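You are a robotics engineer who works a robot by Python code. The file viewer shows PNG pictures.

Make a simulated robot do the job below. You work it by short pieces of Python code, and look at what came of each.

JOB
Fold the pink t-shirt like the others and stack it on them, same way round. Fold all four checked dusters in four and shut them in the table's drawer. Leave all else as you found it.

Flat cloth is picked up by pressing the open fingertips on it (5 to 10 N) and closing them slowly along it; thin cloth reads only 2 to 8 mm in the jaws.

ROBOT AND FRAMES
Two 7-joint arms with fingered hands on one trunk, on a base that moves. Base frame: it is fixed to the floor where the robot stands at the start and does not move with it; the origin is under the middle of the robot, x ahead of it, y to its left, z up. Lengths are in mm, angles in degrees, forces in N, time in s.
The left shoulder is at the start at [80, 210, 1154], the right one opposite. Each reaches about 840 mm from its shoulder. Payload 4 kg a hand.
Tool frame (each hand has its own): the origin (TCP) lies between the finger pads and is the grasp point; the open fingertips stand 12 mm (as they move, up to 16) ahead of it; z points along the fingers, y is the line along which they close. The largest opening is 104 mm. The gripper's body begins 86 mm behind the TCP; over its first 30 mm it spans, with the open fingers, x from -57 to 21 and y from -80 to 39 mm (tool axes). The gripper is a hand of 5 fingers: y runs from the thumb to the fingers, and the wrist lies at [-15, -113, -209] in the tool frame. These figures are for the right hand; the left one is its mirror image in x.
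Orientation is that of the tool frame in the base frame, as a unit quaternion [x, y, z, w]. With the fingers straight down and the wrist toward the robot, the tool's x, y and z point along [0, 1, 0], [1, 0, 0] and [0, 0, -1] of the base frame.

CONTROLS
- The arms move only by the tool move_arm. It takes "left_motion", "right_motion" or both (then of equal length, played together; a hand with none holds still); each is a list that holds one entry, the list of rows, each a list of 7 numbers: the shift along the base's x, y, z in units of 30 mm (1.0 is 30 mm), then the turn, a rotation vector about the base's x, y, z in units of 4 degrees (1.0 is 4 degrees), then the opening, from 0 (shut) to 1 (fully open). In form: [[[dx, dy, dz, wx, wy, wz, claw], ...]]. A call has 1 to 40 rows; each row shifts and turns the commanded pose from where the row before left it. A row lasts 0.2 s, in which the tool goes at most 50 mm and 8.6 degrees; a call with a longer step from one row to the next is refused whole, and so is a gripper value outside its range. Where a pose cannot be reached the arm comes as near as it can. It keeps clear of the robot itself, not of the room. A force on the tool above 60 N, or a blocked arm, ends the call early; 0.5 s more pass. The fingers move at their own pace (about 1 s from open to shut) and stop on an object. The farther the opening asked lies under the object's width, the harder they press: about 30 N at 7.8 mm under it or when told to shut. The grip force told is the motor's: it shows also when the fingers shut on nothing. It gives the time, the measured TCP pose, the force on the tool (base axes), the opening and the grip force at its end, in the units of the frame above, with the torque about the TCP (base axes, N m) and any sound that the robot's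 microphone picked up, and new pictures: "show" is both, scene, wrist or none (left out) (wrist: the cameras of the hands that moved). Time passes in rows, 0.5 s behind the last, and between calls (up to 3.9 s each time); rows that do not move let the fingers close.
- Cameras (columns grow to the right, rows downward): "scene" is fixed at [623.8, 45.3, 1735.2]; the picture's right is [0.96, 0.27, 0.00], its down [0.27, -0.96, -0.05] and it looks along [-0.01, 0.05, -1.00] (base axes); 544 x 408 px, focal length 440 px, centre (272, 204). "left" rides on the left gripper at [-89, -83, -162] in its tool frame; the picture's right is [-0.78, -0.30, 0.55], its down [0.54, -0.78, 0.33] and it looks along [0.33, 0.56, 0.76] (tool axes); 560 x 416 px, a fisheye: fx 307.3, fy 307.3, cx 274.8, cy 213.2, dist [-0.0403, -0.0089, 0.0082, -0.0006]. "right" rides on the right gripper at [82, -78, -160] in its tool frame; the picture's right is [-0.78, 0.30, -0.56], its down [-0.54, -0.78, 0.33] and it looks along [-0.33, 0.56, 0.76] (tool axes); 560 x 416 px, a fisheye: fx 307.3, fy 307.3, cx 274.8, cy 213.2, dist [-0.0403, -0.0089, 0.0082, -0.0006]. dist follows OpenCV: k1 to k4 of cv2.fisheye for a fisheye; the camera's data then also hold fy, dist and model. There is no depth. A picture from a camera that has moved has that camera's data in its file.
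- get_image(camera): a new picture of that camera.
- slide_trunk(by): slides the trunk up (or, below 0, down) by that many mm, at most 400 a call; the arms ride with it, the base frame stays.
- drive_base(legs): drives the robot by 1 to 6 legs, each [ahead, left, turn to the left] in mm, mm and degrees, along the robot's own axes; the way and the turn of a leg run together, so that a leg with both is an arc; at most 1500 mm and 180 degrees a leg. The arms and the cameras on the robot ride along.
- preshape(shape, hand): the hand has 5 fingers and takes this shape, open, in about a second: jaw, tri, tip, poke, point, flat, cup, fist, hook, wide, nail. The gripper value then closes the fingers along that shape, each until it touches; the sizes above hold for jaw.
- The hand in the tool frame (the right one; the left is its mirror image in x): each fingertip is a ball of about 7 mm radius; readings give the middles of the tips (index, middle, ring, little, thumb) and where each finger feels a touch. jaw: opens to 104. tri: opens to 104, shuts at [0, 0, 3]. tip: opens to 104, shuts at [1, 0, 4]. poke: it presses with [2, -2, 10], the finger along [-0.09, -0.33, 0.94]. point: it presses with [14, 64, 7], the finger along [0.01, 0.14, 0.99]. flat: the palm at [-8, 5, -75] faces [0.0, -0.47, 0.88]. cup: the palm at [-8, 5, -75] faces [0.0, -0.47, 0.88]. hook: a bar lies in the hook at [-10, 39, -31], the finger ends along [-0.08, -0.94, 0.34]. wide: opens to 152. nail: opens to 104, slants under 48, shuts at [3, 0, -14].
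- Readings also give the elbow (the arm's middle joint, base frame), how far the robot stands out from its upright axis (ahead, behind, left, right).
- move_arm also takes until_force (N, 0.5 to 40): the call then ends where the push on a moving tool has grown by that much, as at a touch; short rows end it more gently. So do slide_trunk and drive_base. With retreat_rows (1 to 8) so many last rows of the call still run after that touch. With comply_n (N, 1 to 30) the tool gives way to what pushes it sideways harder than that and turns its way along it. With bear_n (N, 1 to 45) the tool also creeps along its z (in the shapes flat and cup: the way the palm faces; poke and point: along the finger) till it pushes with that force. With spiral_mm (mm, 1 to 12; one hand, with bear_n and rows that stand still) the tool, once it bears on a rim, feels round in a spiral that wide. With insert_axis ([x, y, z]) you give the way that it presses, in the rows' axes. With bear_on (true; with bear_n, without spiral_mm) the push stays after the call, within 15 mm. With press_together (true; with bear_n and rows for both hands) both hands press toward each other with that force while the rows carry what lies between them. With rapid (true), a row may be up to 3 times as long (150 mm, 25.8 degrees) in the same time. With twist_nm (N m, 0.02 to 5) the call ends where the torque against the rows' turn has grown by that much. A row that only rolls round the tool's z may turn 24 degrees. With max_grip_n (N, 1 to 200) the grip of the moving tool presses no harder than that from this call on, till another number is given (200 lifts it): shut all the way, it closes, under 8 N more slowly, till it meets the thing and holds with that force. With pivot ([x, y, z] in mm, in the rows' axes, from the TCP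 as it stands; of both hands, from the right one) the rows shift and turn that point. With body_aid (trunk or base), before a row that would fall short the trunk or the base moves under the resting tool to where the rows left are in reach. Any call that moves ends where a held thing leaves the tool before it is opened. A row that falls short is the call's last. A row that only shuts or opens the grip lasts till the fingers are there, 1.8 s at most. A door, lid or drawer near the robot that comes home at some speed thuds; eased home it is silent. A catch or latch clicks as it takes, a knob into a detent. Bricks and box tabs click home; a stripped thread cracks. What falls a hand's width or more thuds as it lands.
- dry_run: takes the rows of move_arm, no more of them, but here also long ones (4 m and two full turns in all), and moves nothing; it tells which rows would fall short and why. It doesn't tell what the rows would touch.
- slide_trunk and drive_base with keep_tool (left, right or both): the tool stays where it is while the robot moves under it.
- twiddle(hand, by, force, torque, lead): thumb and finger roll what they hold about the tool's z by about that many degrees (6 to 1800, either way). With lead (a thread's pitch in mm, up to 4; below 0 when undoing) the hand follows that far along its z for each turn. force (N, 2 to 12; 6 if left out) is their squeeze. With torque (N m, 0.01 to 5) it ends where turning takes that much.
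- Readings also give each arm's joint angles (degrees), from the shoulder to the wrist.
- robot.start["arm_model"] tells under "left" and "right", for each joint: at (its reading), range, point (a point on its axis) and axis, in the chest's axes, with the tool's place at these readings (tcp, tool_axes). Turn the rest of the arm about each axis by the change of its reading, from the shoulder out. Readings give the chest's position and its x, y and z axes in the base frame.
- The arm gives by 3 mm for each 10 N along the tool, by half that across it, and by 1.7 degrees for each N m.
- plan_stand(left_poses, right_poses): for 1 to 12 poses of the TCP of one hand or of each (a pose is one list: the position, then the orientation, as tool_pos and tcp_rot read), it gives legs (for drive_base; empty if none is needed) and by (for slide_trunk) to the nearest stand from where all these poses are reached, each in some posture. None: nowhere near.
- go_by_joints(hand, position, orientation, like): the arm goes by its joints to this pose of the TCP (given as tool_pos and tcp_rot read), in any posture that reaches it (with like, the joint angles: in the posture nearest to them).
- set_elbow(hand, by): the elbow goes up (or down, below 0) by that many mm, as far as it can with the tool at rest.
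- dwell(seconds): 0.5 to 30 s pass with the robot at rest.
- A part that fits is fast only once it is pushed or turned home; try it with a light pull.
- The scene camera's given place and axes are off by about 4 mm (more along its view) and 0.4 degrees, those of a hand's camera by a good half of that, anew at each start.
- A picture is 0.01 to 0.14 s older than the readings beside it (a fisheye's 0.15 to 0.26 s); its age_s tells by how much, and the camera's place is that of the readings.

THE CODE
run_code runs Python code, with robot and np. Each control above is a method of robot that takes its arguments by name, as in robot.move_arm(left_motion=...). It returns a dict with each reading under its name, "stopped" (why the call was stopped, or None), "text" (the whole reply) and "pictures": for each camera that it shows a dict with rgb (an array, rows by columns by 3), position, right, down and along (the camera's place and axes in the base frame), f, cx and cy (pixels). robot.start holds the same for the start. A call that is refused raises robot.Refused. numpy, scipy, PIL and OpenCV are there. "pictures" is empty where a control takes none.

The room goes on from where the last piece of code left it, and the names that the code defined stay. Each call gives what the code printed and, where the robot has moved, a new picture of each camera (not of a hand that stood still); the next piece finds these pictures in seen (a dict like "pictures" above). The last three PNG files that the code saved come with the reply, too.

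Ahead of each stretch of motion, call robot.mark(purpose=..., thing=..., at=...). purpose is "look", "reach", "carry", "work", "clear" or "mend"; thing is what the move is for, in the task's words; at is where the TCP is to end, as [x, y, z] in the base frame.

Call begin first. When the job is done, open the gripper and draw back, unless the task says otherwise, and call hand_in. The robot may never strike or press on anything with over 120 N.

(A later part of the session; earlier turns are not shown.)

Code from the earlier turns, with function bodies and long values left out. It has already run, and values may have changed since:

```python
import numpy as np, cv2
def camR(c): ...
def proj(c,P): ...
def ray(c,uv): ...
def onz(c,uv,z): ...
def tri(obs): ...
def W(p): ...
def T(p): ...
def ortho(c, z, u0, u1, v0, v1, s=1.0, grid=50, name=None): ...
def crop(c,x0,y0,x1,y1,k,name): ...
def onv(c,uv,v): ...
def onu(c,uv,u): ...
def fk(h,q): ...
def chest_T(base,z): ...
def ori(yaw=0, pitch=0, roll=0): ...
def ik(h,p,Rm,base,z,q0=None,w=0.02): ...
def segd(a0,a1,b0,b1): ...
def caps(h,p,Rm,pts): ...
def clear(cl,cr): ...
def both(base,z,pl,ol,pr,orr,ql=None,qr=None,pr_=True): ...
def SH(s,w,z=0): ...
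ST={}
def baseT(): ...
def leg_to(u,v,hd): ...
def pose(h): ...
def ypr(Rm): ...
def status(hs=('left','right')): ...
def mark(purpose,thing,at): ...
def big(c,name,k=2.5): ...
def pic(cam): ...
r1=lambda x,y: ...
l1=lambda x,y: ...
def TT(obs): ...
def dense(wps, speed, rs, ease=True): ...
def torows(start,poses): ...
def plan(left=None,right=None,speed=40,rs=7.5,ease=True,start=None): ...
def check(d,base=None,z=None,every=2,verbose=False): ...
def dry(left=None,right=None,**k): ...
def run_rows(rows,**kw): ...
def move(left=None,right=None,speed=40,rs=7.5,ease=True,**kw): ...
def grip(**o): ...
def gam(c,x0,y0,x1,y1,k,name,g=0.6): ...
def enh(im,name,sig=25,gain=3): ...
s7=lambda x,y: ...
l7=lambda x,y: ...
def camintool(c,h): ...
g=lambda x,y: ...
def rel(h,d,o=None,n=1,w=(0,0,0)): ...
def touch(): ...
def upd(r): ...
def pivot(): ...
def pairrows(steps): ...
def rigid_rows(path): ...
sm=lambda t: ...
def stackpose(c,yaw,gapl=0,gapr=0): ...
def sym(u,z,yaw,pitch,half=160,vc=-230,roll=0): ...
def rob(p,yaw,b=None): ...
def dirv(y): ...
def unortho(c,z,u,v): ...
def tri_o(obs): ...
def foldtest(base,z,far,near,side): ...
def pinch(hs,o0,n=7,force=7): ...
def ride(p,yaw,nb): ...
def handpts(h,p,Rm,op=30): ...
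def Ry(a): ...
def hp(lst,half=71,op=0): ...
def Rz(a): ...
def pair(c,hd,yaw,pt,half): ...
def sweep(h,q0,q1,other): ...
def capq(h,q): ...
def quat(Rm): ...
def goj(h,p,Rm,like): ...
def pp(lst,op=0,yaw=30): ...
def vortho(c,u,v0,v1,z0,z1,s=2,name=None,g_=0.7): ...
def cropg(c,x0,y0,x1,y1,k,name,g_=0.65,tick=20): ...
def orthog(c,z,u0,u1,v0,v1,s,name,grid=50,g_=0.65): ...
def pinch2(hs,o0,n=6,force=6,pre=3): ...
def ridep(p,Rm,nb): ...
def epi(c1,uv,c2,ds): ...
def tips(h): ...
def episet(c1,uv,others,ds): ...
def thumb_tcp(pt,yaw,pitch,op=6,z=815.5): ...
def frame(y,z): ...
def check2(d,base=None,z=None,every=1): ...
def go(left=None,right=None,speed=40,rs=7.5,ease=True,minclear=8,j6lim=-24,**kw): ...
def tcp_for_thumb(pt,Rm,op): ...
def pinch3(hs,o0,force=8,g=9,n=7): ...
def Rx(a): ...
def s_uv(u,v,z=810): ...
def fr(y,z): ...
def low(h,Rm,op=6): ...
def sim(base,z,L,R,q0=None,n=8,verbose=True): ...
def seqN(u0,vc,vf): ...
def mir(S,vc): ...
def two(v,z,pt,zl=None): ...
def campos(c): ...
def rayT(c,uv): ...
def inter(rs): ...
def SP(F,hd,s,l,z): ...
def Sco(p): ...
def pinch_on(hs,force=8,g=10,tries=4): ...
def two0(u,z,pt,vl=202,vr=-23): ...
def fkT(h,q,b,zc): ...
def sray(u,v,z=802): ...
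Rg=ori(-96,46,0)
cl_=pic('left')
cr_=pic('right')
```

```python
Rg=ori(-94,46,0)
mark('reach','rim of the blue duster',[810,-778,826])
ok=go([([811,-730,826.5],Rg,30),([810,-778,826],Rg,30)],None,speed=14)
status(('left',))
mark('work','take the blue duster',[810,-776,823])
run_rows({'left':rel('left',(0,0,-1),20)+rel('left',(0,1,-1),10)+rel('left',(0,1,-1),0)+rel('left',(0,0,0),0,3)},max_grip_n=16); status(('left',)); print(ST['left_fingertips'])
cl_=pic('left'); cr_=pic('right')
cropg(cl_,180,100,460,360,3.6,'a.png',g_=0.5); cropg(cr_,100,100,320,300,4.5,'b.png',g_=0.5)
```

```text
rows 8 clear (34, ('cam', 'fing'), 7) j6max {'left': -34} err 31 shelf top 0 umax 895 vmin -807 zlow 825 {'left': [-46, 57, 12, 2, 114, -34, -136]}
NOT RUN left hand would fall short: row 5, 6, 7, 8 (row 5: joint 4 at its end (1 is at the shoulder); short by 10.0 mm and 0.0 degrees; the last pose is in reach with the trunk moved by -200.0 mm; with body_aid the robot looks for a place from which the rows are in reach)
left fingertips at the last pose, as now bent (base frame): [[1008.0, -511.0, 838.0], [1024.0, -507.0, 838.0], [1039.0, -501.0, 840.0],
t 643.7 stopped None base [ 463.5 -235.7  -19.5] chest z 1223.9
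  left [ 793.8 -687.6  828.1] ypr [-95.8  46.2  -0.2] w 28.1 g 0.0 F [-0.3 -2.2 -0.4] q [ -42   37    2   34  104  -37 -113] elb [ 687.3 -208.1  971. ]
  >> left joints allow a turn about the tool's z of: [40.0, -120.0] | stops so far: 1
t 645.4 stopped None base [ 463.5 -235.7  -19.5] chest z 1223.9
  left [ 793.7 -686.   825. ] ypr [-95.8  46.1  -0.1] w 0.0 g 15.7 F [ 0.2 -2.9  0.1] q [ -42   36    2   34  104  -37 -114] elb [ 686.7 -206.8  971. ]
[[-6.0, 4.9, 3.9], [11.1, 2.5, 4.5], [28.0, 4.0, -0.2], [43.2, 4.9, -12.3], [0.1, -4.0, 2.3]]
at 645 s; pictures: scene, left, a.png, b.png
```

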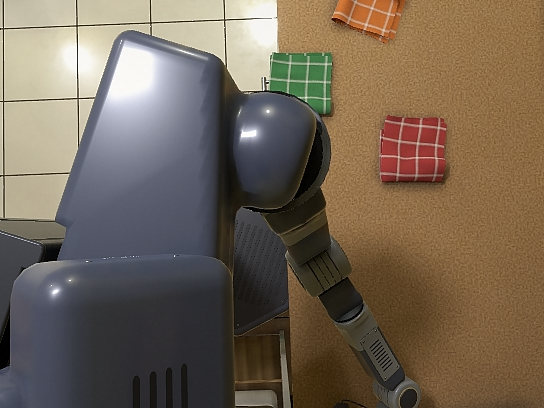

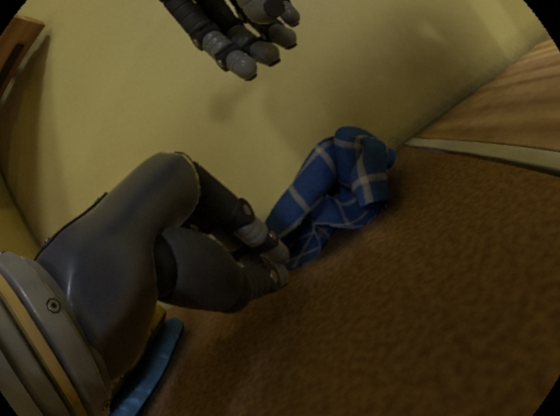

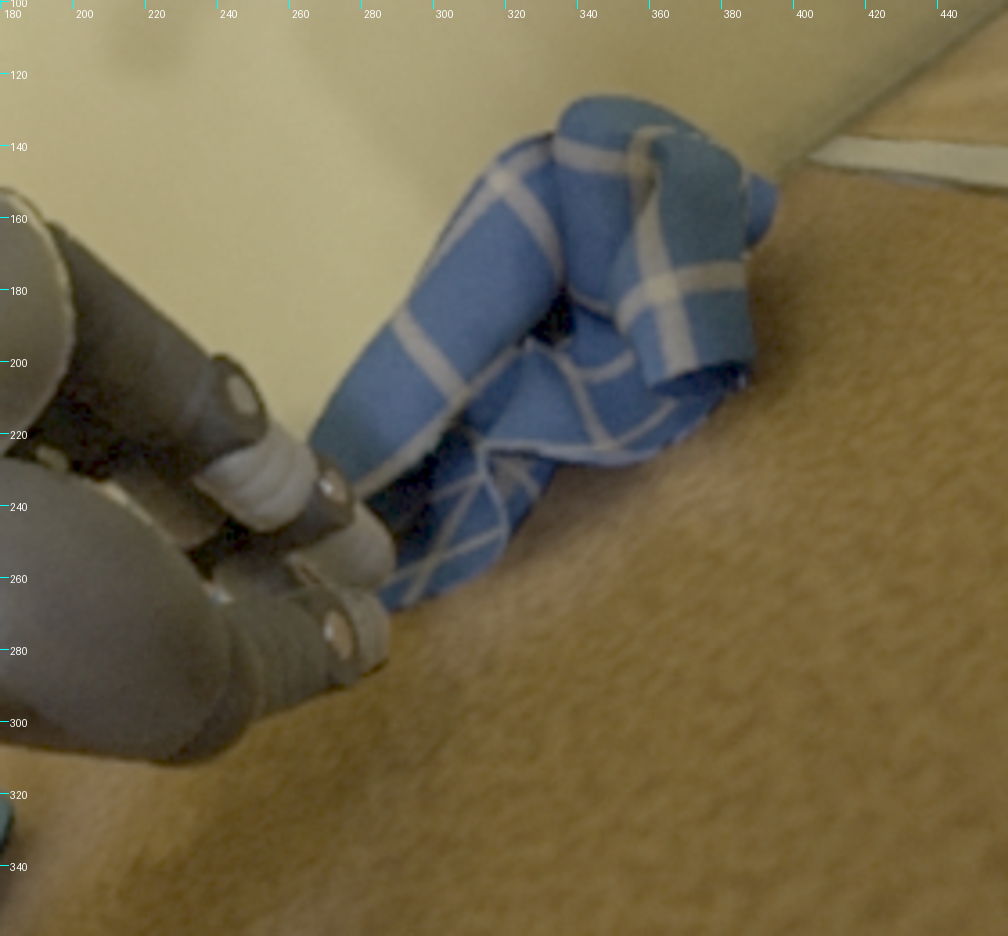

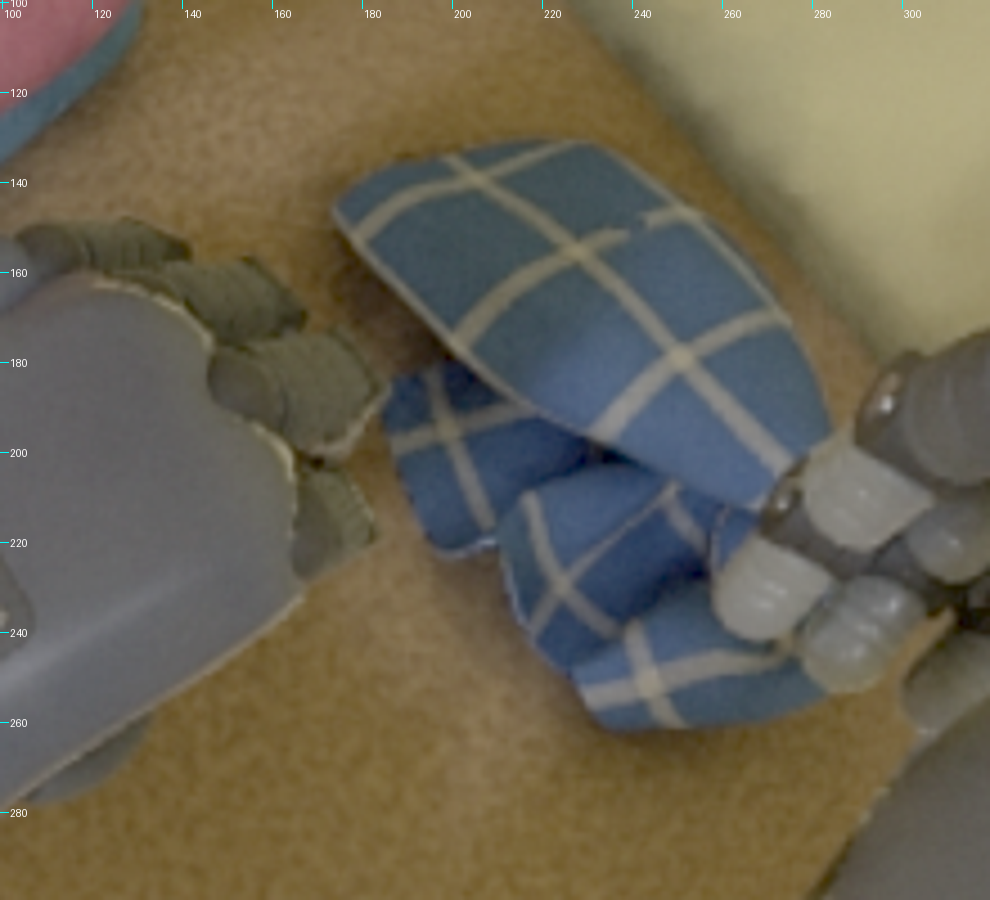

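```python
Rfar=ori(-42,-0.2,-44.9); ofar=np.array([800,-388.8,959.8])+Rfar@np.array([-89,-83,-162.])
pl_,Rl_=pose('left')
def ray_far(uv):
    o,d=rayT(cl_,uv); return ofar,Rfar@(Rl_.T@d)
for n_,a,b in [('x3',(364,180),(405,176)),('top x',(357,139),(418,166)),('topx2',(335,140),(416,153)),('bump',(393,152),(426,156)),('dome x',(318,149),(410,146)),('mouth',(362,208),(396,181)),('mouthR',(388,203),(402,187)),('x3R',(386,176),(410,181))]:
    print(n_,inter([rayT(cl_,a),ray_far(b)]))
for uv in [(350,126),(372,135),(388,160)]:
    o,d=rayT(cl_,uv); print(uv,[np.round(o+d*(v-o[1])/d[1]) for v in (-730,-750,-770,-790)])
```

```text
x3 (array([ 710.4, -760.4,  817.6]), [0.4, 0.4])
top x (array([ 697.1, -764.3,  848.2]), [2.3, 2.3])
topx2 (array([ 710.3, -787.1,  856.6]), [1.3, 1.3])
bump (array([ 661.7, -895.7,  797.9]), [13.3, 13.3])
dome x (array([ 726.6, -795.2,  858.6]), [0.2, 0.2])
mouth (array([ 722.8, -754.7,  801. ]), [1.9, 1.9])
mouthR (array([ 703.1, -767.7,  786.8]), [0.4, 0.4])
x3R (array([ 693.8, -769. ,  807.3]), [2.7, 2.7])
(350, 126) [array([ 698., -730.,  862.]), array([ 695., -750.,  861.]), array([ 693., -770.,  860.]), array([ 690., -790.,  859.])]
(372, 135) [array([ 688., -730.,  848.]), array([ 685., -750.,  845.]), array([ 681., -770.,  843.]), array([ 678., -790.,  841.])]
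(388, 160) [array([ 689., -730.,  826.]), array([ 685., -750.,  822.]), array([ 682., -770.,  818.]), array([ 678., -790.,  813.])]
at 645 s; pictures: none, as the robot has not moved
```

```python
Rg=ori(-20,0,0)
mark('reach','near fold of the blue duster',[712,-730,818])
L=[([794,-620,850],ori(-90,40,-5),20),([800,-500,905],ori(-62,18,-32),32),([800,-450,930],ori(-48,6,-44),34)]
R=[([715,-700,915],ori(-45,0,0),46),([712,-730,875],Rg,46),([712,-730,819],Rg,46)]
ok=go(L,R,speed=26)
status()
cl_=pic('left'); cr_=pic('right')
cropg(cl_,300,60,500,240,5,'a.png',g_=0.5); cropg(cr_,140,140,400,380,3.8,'b.png',g_=0.5)
```

```text
rows 13 clear (48, ('hand', 'fing'), 0) j6max {'left': -35, 'right': -78} err 0 shelf top 0 umax 888 vmin -793 zlow 829 {'left': [-23, 8, 3, 104, 43, -71, 6], 'right': [58, 3, -17, 103, 24, -78, -39]}
  >> left joints allow a turn about the tool's z of: [180.0, -80.0] | right joints allow a turn about the tool's z of: [120.0, -180.0] | stops so far: 1
t 649.2 stopped None base [ 463.5 -235.7  -19.5] chest z 1223.9
  left [ 800.3 -450.4  930.2] ypr [-48.1   6.4 -44. ] w 33.0 g 0.1 F [-0.6 -2.  -0.8] q [-20   7   0 105  43 -70   6] elb [623.5 -76.3 924. ]
  right [ 712.  -729.5  818.6] ypr [-20.1  -0.1   0.2] w 44.2 g 0.1 F [-1.7  1.1 -1. ] q [ 56   3 -14 104  25 -78 -40] elb [ 464.6 -456.9  923. ]
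at 649 s; pictures: scene, right, left, a.png, b.png
```

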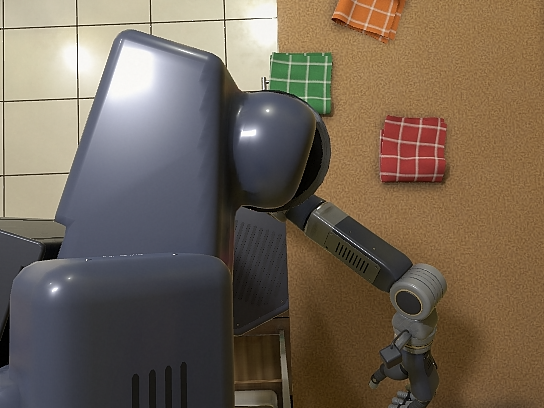

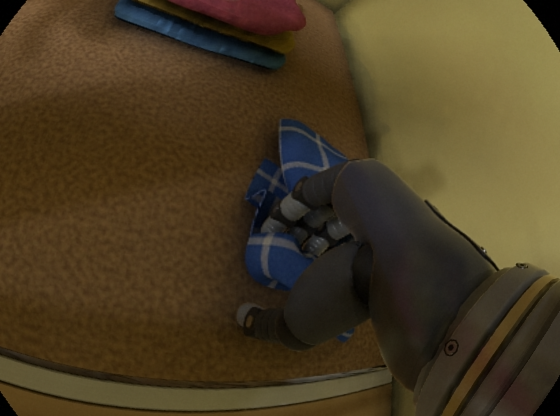

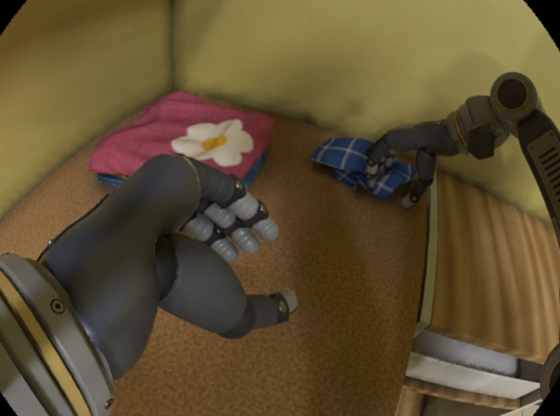

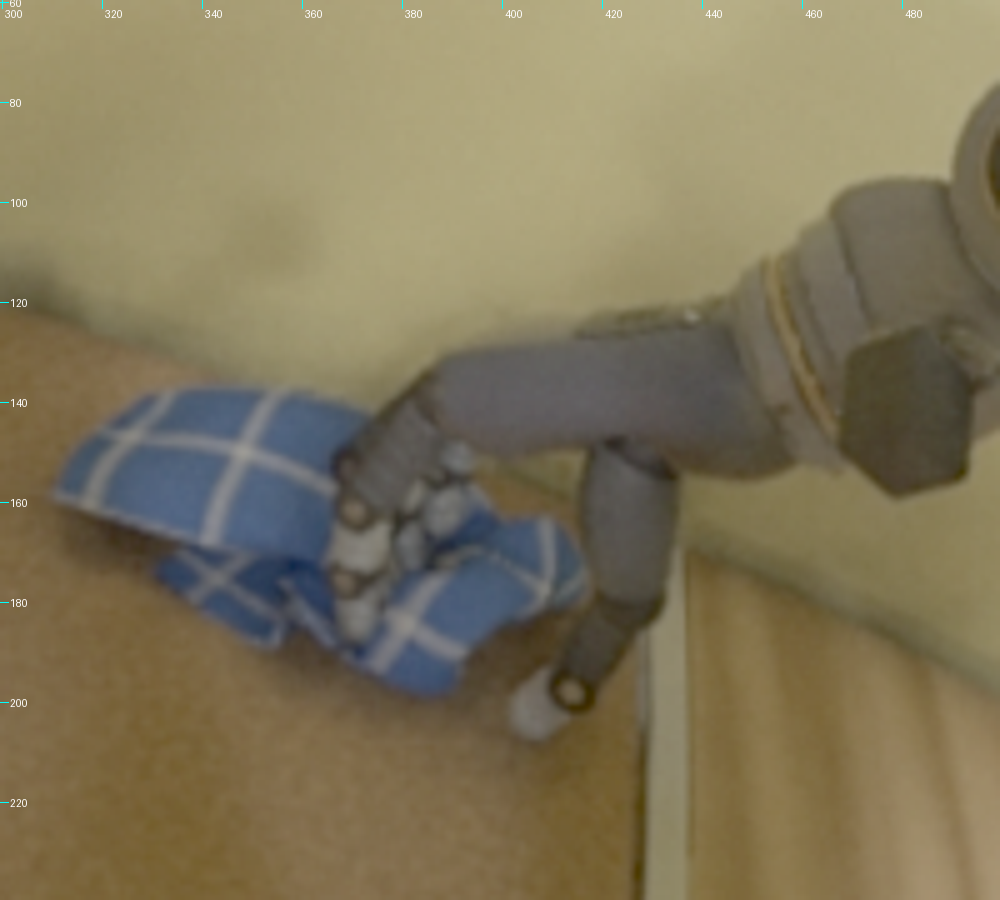

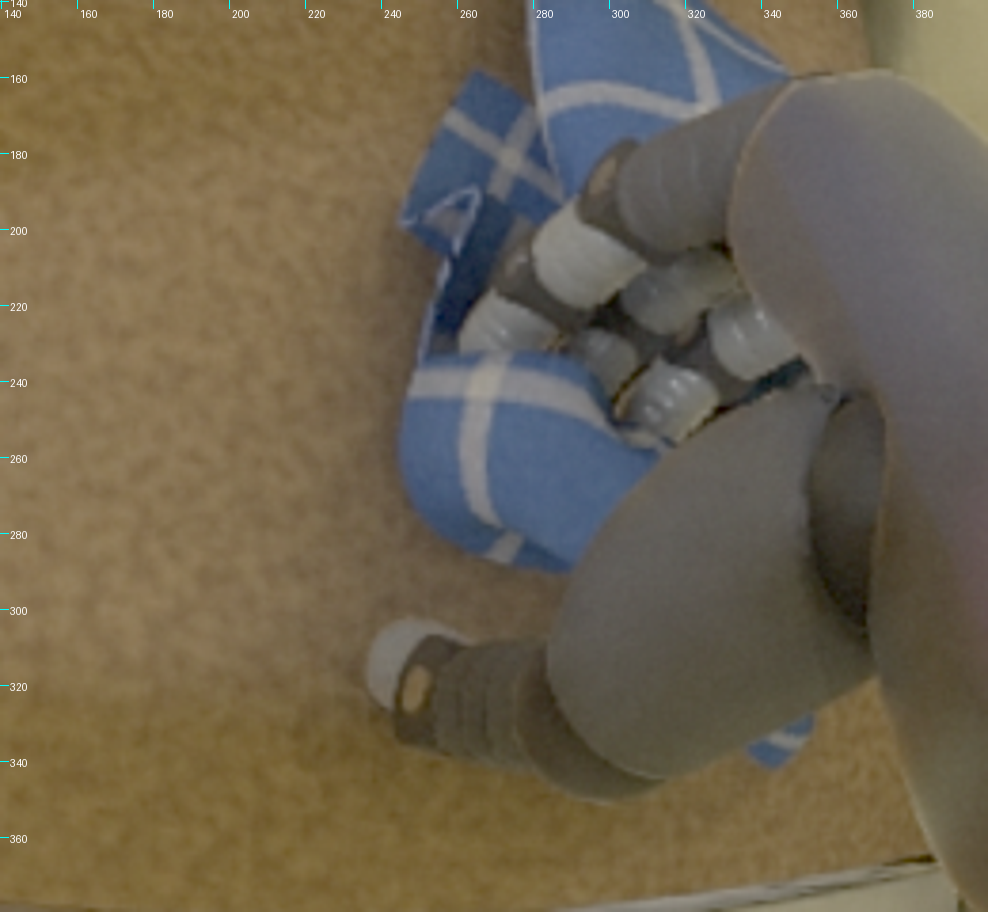

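```python
mark('work','take the blue duster',[712,-733,816])
run_rows({'right':rel('right',(1,-3,-3),36)+rel('right',(0,0,0),24)+rel('right',(0,0,0),12)+rel('right',(0,0,0),0,4)},max_grip_n=18); status(('right',)); print(ST['right_fingertips'])
mark('carry','blue duster',[740,-700,1000])
ok=go(None,[([715,-735,870],Rg,0),([745,-715,1000],ori(-24,12,4),0)],speed=22)
status()
cl_=pic('left'); cr_=pic('right')
cropg(cl_,260,0,520,240,3.8,'a.png',g_=0.5); cropg(cr_,100,100,400,380,3.3,'b.png',g_=0.5)
```

```text
>> right joints allow a turn about the tool's z of: [120.0, -180.0] | stops so far: 1
t 652.1 stopped None base [ 463.5 -235.7  -19.5] chest z 1223.9
  right [ 712.6 -732.1  816.3] ypr [-20.1  -0.1   0.2] w 6.2 g 17.9 F [ 0.8  1.1 -0.7] q [ 56   3 -14 103  25 -78 -40] elb [ 464.9 -459.   923. ]
[[5.7, 8.5, 3.2], [-11.6, 9.6, 2.9], [-27.9, 5.2, -0.3], [-43.0, 8.1, -12.1], [1.4, -2.9, 0.2]]
rows 10 clear (184, ('fing', 'cam'), 0) j6max {'right': -80} err 0 shelf top 0 umax 780 vmin -798 zlow 843 {'right': [52, 19, -13, 122, 32, -96, -16]}
  >> right joints allow a turn about the tool's z of: [70.0, -200.0] | stops so far: 1
t 654.5 stopped None base [ 463.5 -235.7  -19.5] chest z 1223.8
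  left [ 800.4 -450.9  930.1] ypr [-48.1   6.4 -44. ] w 33.0 g 0.0 F [-1.4 -1.9  1.1] q [-20   7   0 105  43 -70   6] elb [623.5 -76.3 924. ]
  right [ 745.7 -715.5 1000.4] ypr [-23.7  12.2   3.9] w 2.0 g 17.9 F [-1.  -1.5 -1.6] q [ 54  19 -14 123  33 -97 -16] elb [ 487.3 -539.8  934. ]
at 655 s; pictures: scene, right, a.png, b.png
```

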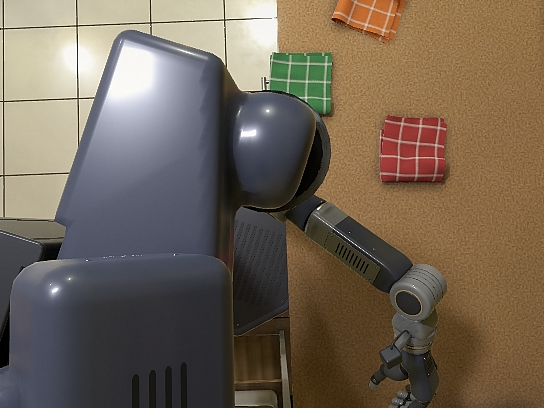

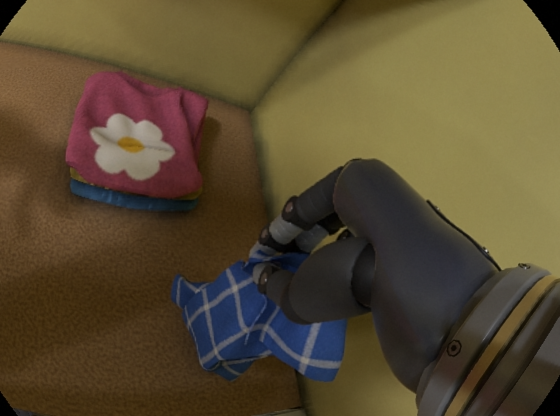

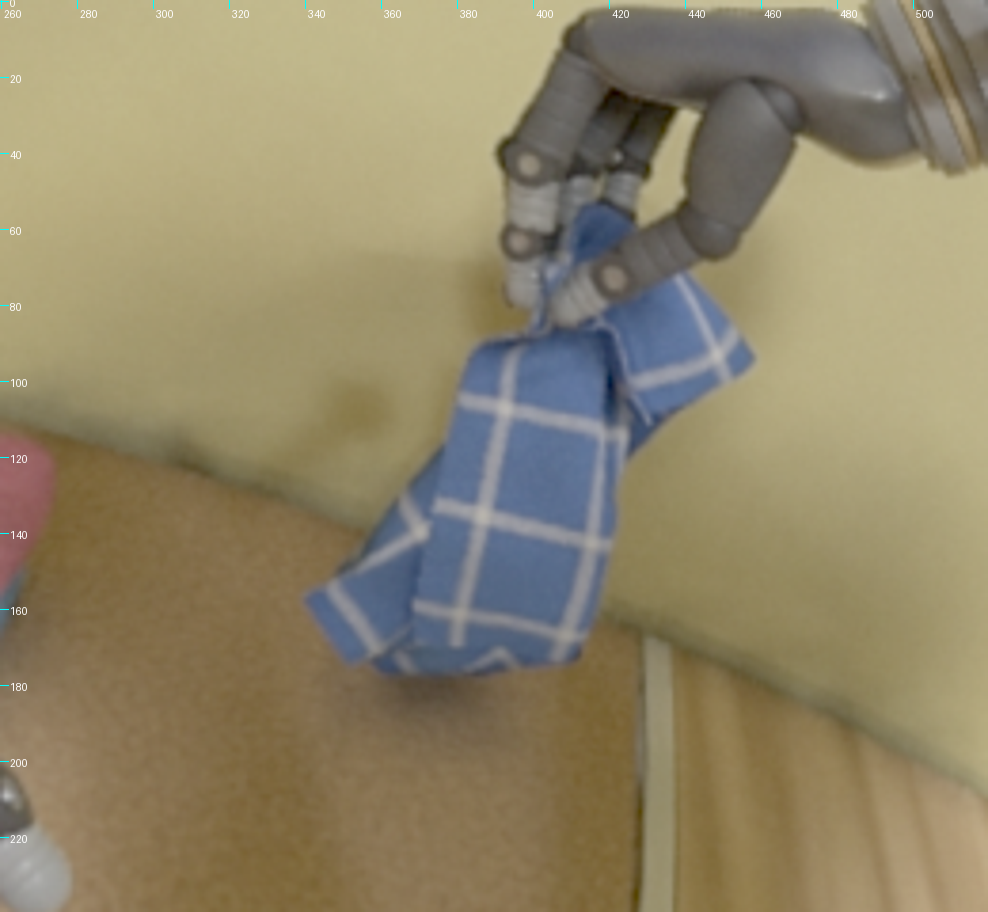

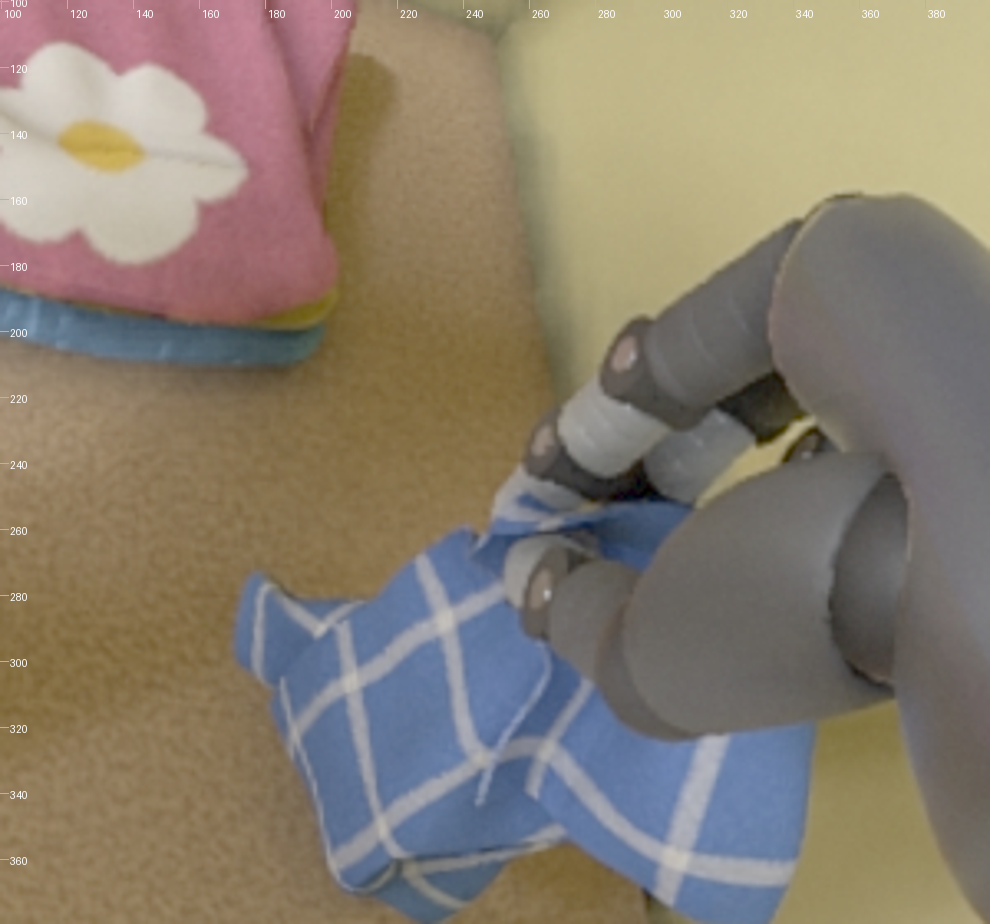

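```python
nb=(190,-100,0)
for pr,Rr in [([800,-560,1160],ori(-22,20,35)),([800,-540,1160],ori(-15,25,45)),([805,-580,1165],ori(-22,28,25))]:
    L=[([800,-350,960],ori(-35,2,-48),34),([850,-270,980],ori(-22,0,-52),34)]
    R=[([765,-680,1090],ori(-24,18,14),0),(pr,Rr,0)]
    rows,d=plan(L,R,30); check2(d)
    b=baseT(); print([np.round(Rz(-b[2])@(np.array(p)-[b[0],b[1],0])+[190,-100,0]) for p in (pr,L[-1][0])])
```

```text
rows 10 clear (248, ('fing', 'up'), 0) j6max {'left': -71, 'right': -98} err 0 shelf top 0 umax 925 vmin -775 zlow 862 {'left': [-2, -5, 20, 125, 55, -87, 13], 'right': [38, 38, -7, 130, 57, -104, 28]}
[array([ 615., -293., 1160.]), array([566.,  -3., 980.])]
rows 10 clear (248, ('fing', 'up'), 0) j6max {'left': -72, 'right': -96} err 0 shelf top 0 umax 925 vmin -775 zlow 862 {'left': [-2, -5, 20, 125, 55, -87, 13], 'right': [38, 30, -4, 126, 71, -96, 19]}
[array([ 609., -275., 1160.]), array([566.,  -3., 980.])]
rows 9 clear (248, ('fing', 'up'), 0) j6max {'left': -72, 'right': -98} err 0 shelf top 0 umax 925 vmin -775 zlow 862 {'left': [-2, -5, 20, 125, 55, -87, 13], 'right': [39, 38, -10, 134, 49, -101, 21]}
[array([ 627., -311., 1165.]), array([566.,  -3., 980.])]
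at 655 s; pictures: none, as the robot has not moved
```

```python
mark('carry','blue duster',[615,-293,1160])
L=[([800,-350,960],ori(-35,2,-48),34),([850,-290,980],ori(-24,0,-54),34)]
R=[([765,-680,1090],ori(-24,18,14),0),([800,-560,1160],ori(-22,20,35),0)]
ok=go(L,R,speed=28)
if ok: upd(robot.drive_base(legs=[leg_to(*nb)]))
status()
cl_=pic('left'); cr_=pic('right'); sc=pic('scene')
cropg(cl_,260,0,560,300,3.3,'a.png',g_=0.6); cropg(cr_,100,100,460,416,2.8,'b.png',g_=0.6)
```

```text
rows 10 clear (248, ('fing', 'up'), 0) j6max {'left': -72, 'right': -98} err 0 shelf top 0 umax 927 vmin -775 zlow 862 {'left': [-3, -4, 17, 123, 55, -85, 14], 'right': [38, 38, -7, 130, 57, -104, 28]}
  >> left joints allow a turn about the tool's z of: [200.0, -50.0] | right joints allow a turn about the tool's z of: [120.0, -210.0] | stops so far: 1
t 659.4 stopped None base [ 198.4 -104.     0.3] chest z 1224.2
  left [580.7 -25.  979.4] ypr [ -4.5  -0.4 -54. ] w 33.0 g 0.1 F [ 0.2 -2.2  1. ] q [ -3  -4  17 124  55 -85  14] elb [233.8 103.5 927. ]
  right [ 623.6 -297.5 1158.3] ypr [-2.8 19.8 34.9] w 2.0 g 17.7 F [ 0.1  0.8 -0.2] q [  45   39  -14  131   60 -101   31] elb [ 396.7 -439.3  979. ]
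at 660 s; pictures: scene, right, left, a.png, b.png
```

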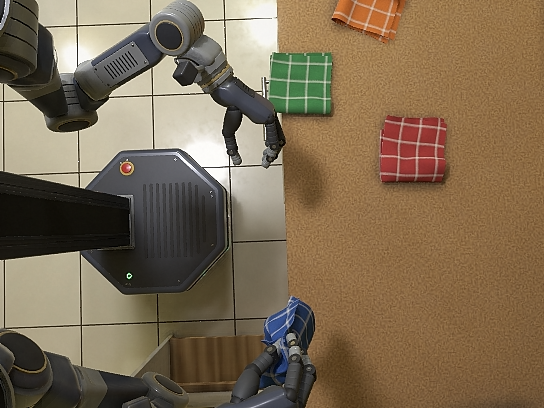

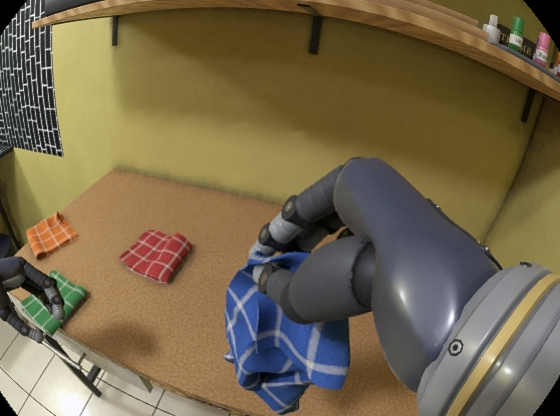

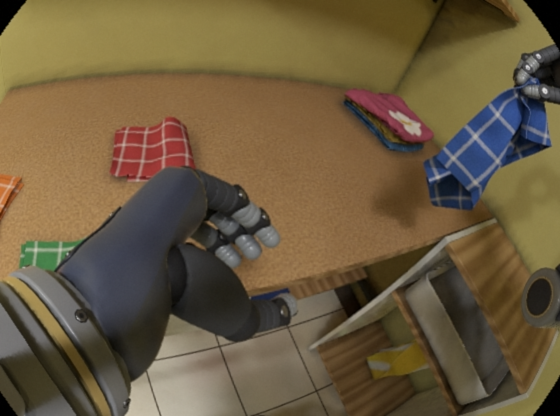

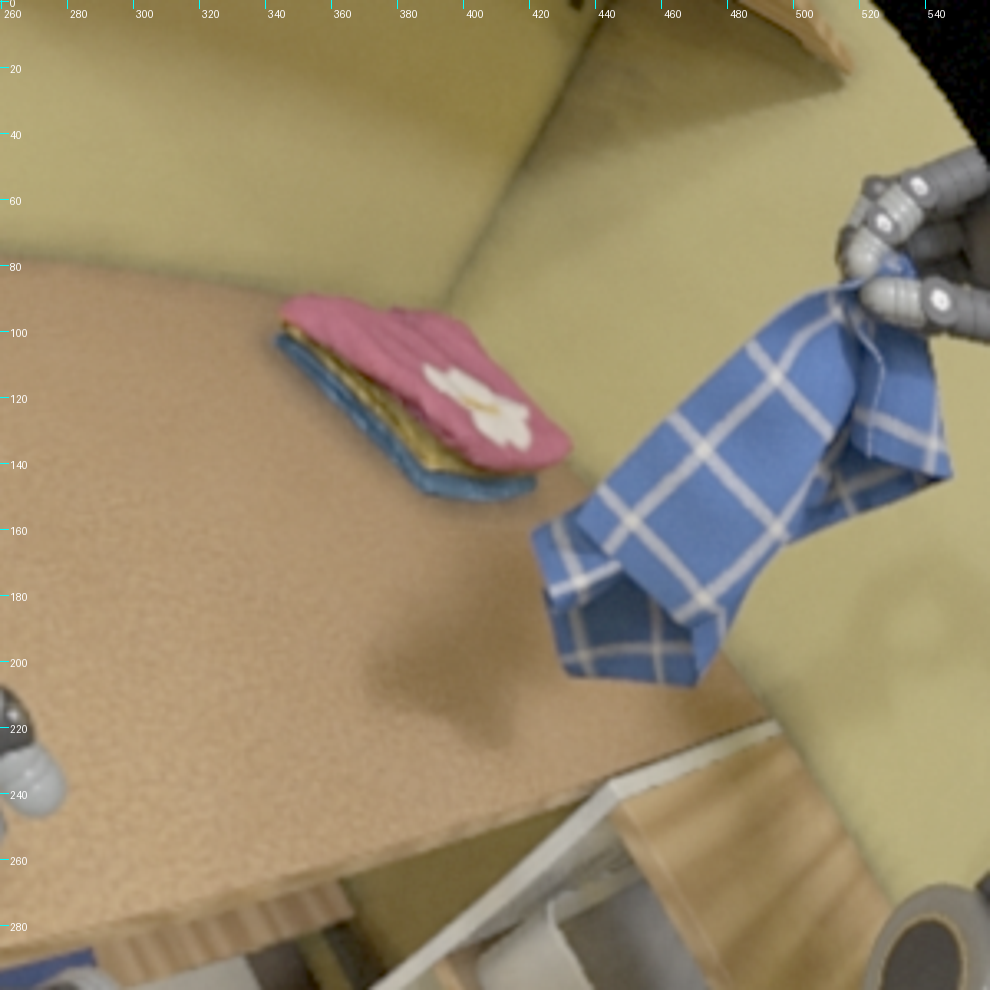

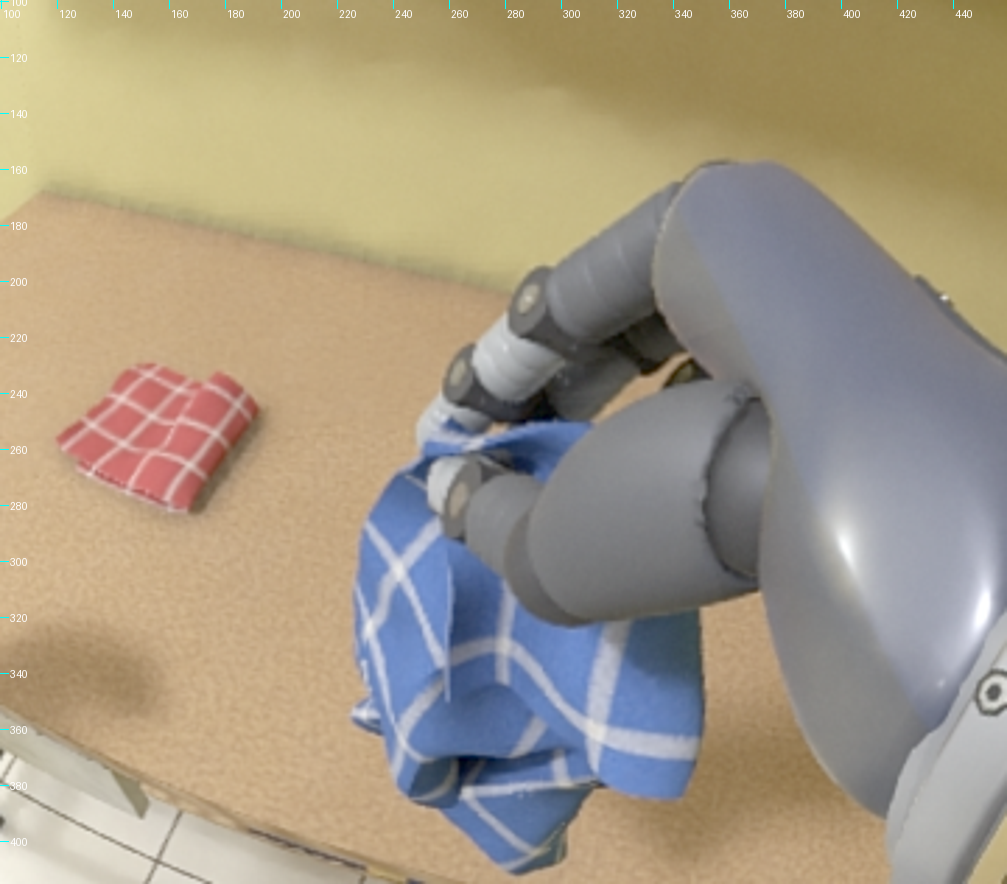

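```python
cropg(cl_,410,70,560,220,6.6,'a.png',g_=0.7); cropg(cr_,210,240,370,416,5.8,'b.png',g_=0.7); cropg(sc,245,285,335,395,9,'c.png',g_=0.7,tick=10)
```

```text
at 660 s; pictures: a.png, b.png, c.png
```

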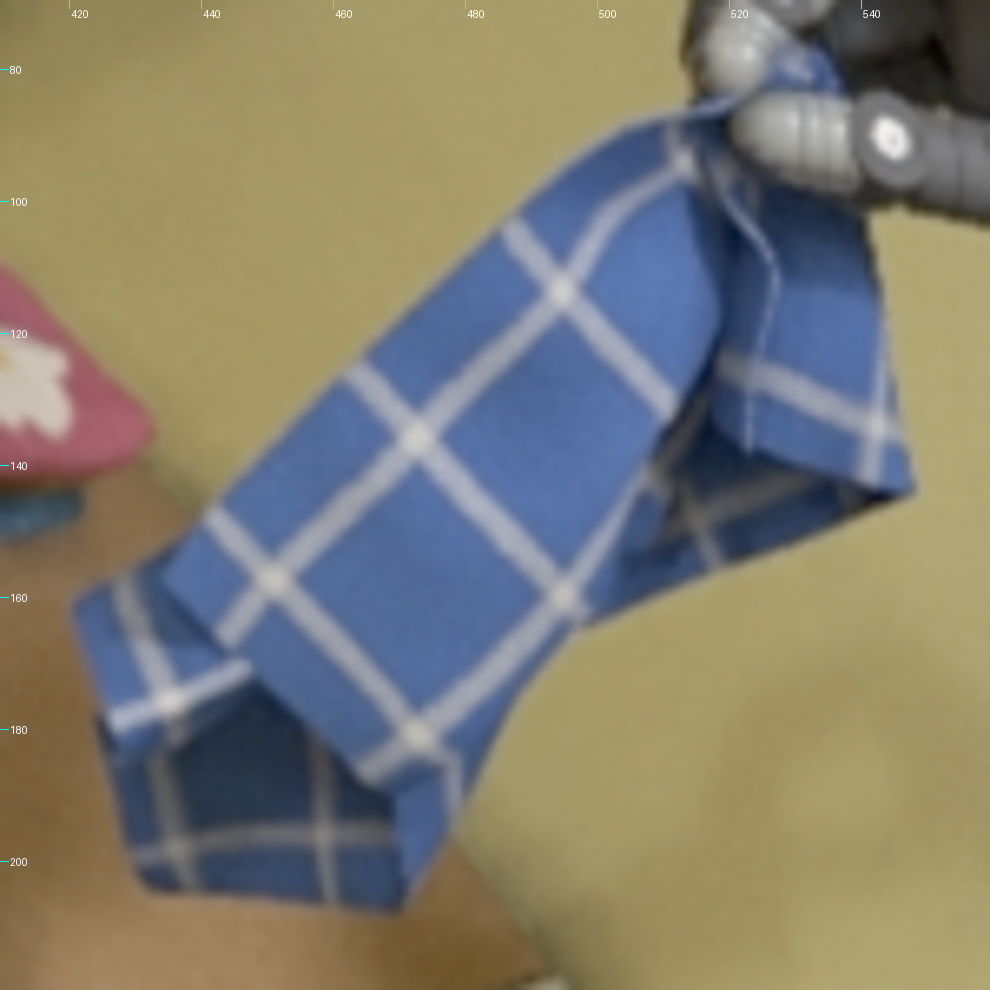

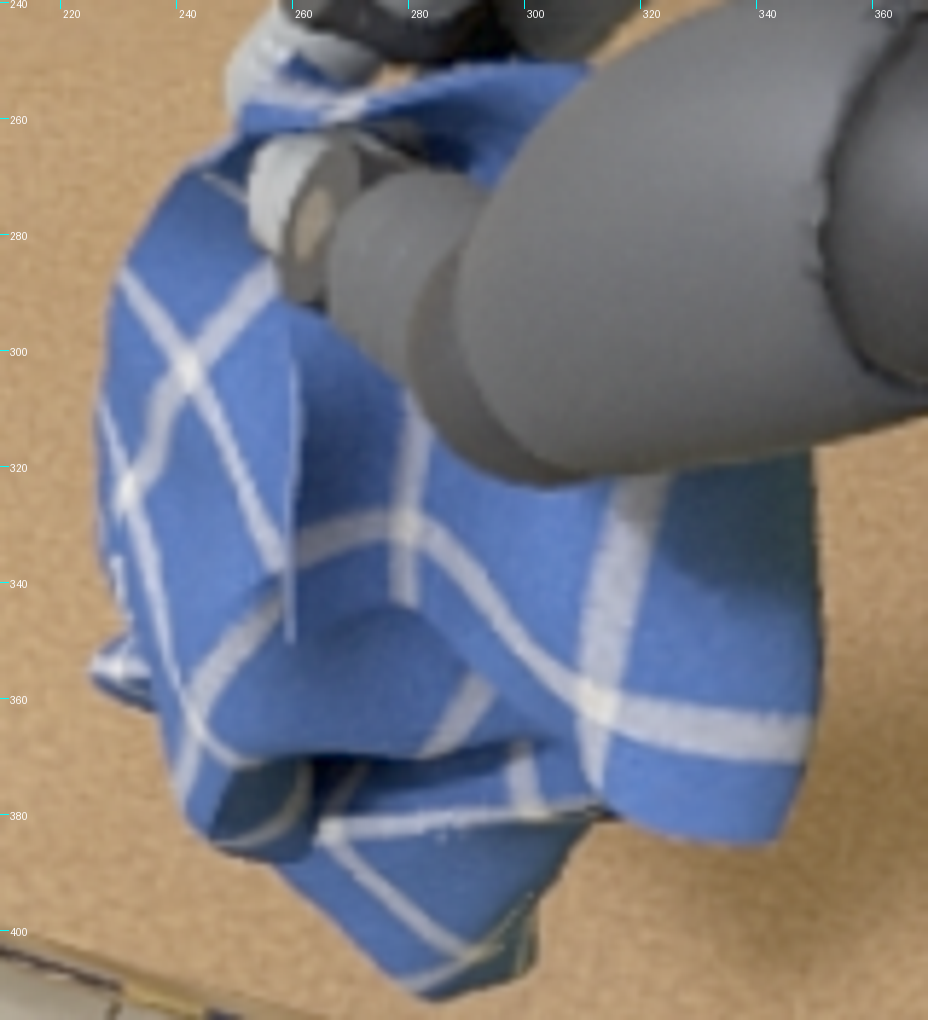

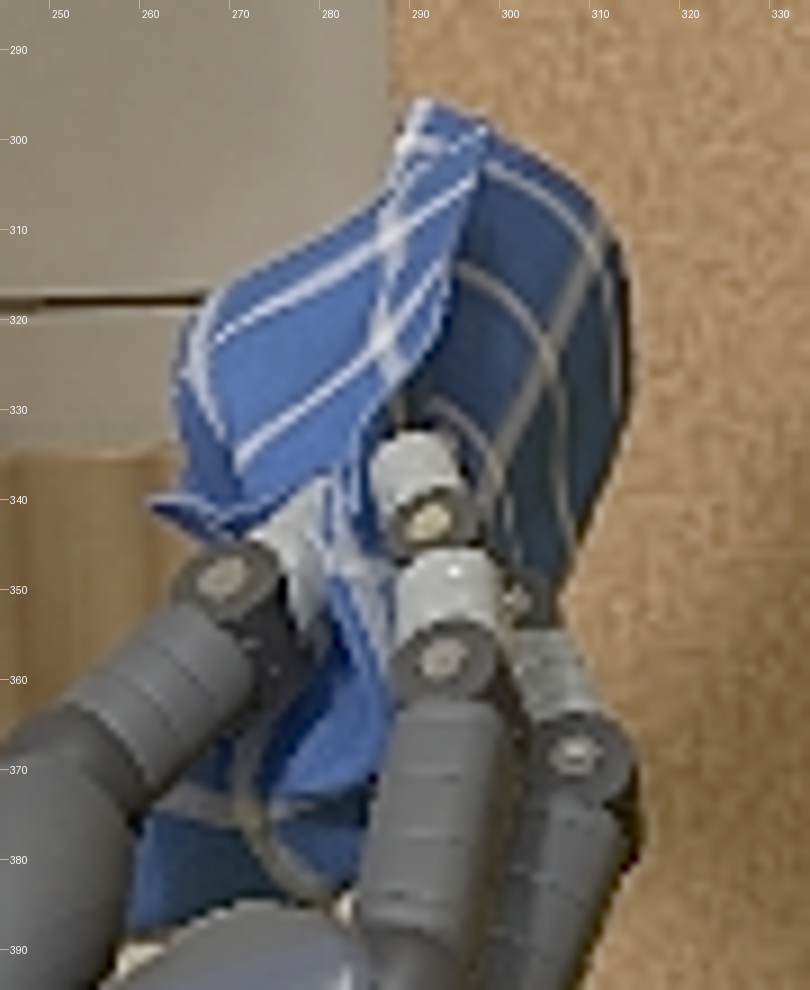

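```python
Lp={'c431':(431,205),'p470':(470,208),'p421':(420.5,161),'p425':(425,180),'A':(434,157),'B':(523,138),'p548':(548,144),'p469':(469,189),'x437':(437,198),'x458':(458,196),'x435':(435,176),'x472':(472,181),'x451':(451,157)}
Rp={'284':(284,411),'301':(301,404),'245':(245,385),'225':(225,355),'230':(230,336),'259':(259,350),'343':(343,384),'261':(261,387),'x290':(291,404),'x266':(266,382),'x243':(243,364),'x231':(231,354),'313':(313,380),'236':(236,362)}
for k,a in Lp.items():
    res=sorted([(inter([rayT(cl_,a),rayT(cr_,b)])[1][0],j,np.round(inter([rayT(cl_,a),rayT(cr_,b)])[0])) for j,b in Rp.items()],key=lambda x:x[0])[:4]
    print(k,[(e,j,list(map(int,p))) for e,j,p in res])
print(inter([rayT(cl_,(434,157)),rayT(sc,(298.5,299))]),inter([rayT(cl_,(523,138)),rayT(sc,(261,340))]),inter([rayT(cl_,(425,180)),rayT(sc,(291,296))]),inter([rayT(cl_,(420.5,161)),rayT(sc,(309,306))]))
print(campos(cl_),campos(cr_))
```

```text
c431 [(1.1, '261', [630, -305, 948]), (1.4, '245', [624, -287, 958]), (2.6, 'x266', [635, -309, 947]), (7.1, '343', [677, -417, 890])]
p470 [(0.4, '284', [594, -336, 982]), (4.1, 'x290', [600, -341, 981]), (4.9, '301', [603, -352, 976]), (9.8, '245', [594, -291, 1004])]
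p421 [(1.9, '230', [661, -257, 1000]), (8.5, '259', [671, -289, 983]), (12.2, 'x231', [653, -261, 994]), (13.1, '225', [649, -255, 997])]
p425 [(0.4, 'x231', [644, -263, 986]), (1.5, '225', [641, -257, 988]), (4.4, '259', [661, -291, 974]), (4.7, '236', [643, -270, 981])]
A [(1.7, '230', [651, -260, 1017]), (7.9, '259', [659, -291, 1002]), (11.4, 'x231', [644, -264, 1011]), (12.3, '225', [640, -259, 1013])]
B [(0.8, '259', [592, -300, 1111]), (2.9, '230', [590, -280, 1115]), (3.4, 'x231', [585, -283, 1112]), (4.0, '225', [584, -279, 1112])]
p548 [(0.7, '313', [571, -338, 1128]), (1.6, '343', [573, -357, 1127]), (1.7, 'x243', [566, -296, 1131]), (2.0, '236', [565, -292, 1132])]
p469 [(0.8, '261', [606, -306, 1009]), (1.1, '245', [601, -291, 1015]), (2.2, 'x266', [609, -310, 1009]), (5.7, '343', [636, -394, 978])]
x437 [(0.4, 'x266', [632, -309, 961]), (3.2, '343', [671, -412, 910]), (3.9, '261', [628, -305, 962]), (4.1, '245', [621, -287, 971])]
x458 [(0.1, '245', [607, -290, 997]), (0.5, '261', [612, -306, 991]), (3.7, 'x266', [616, -310, 990]), (6.7, '301', [618, -352, 969])]
x435 [(0.6, 'x231', [638, -265, 999]), (1.7, '225', [635, -260, 1001]), (3.9, '259', [653, -292, 989]), (4.7, '236', [637, -272, 995])]
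x472 [(0.8, '343', [636, -391, 990]), (1.7, 'x266', [610, -310, 1018]), (2.0, '313', [627, -356, 1003]), (4.6, '261', [606, -306, 1019])]
x451 [(1.3, '230', [638, -264, 1034]), (4.3, '259', [645, -293, 1021]), (7.8, 'x231', [631, -268, 1029]), (8.7, '225', [628, -263, 1030])]
(array([ 649.8, -262.9, 1017. ]), [3.9, 3.9]) (array([ 589.9, -303. , 1111.5]), [3.5, 3.5]) (array([ 639.5, -262.1,  987.5]), [4.4, 4.4]) (array([ 668.7, -279. ,  991.5]), [4.4, 4.4])
[ 504.7   61.  1148.2] [ 489.7 -313.9 1297.9]
at 660 s; pictures: none, as the robot has not moved
```

```python
mark('reach','corner of the blue duster',[650,-130,1010])
L=[([610,-50,995],ori(6,0,-62),30),([625,-85,1005],ori(14,0,-68),28)]
R=[([670,-245,1100],ori(-3,6,33),0),([705,-205,1042],ori(-3,-8,30),0)]
ok=go(L,R,speed=24)
status()
cl_=pic('left'); cr_=pic('right'); sc=pic('scene')
cropg(cl_,230,100,490,360,3.8,'a.png',g_=0.7); cropg(cr_,170,220,390,416,4.6,'b.png',g_=0.7); cropg(sc,265,170,375,290,8,'c.png',g_=0.7,tick=10)
```

```text
rows 9 clear (102, ('fing', 'fing'), 8) j6max {'left': -49, 'right': -99} err 0 shelf top 0 umax 764 vmin -499 zlow 959 {'left': [-10, -11, 2, 124, 38, -49, 40], 'right': [26, 43, -32, 105, 40, -99, 43]}
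  >> left joints allow a turn about the tool's z of: [210.0, -120.0] | right joints allow a turn about the tool's z of: [150.0, -190.0] | stops so far: 1
t 662.7 stopped None base [ 198.1 -103.9    0.3] chest z 1224.2
  left [ 622.3  -83.  1005.2] ypr [ 13.9   0.4 -68. ] w 27.9 g 0.1 F [ 0.  -2.2  2.2] q [-10 -12   2 125  38 -49  40] elb [195.4 121.1 935. ]
  right [ 702.1 -204.1 1043. ] ypr [-2.8 -7.6 29.7] w 0.8 g 18.3 F [-0.   1.9 -0.8] q [  25   43  -31  106   39 -100   43] elb [ 445.3 -402.4  992. ]
at 663 s; pictures: scene, right, left, a.png, b.png, c.png
```

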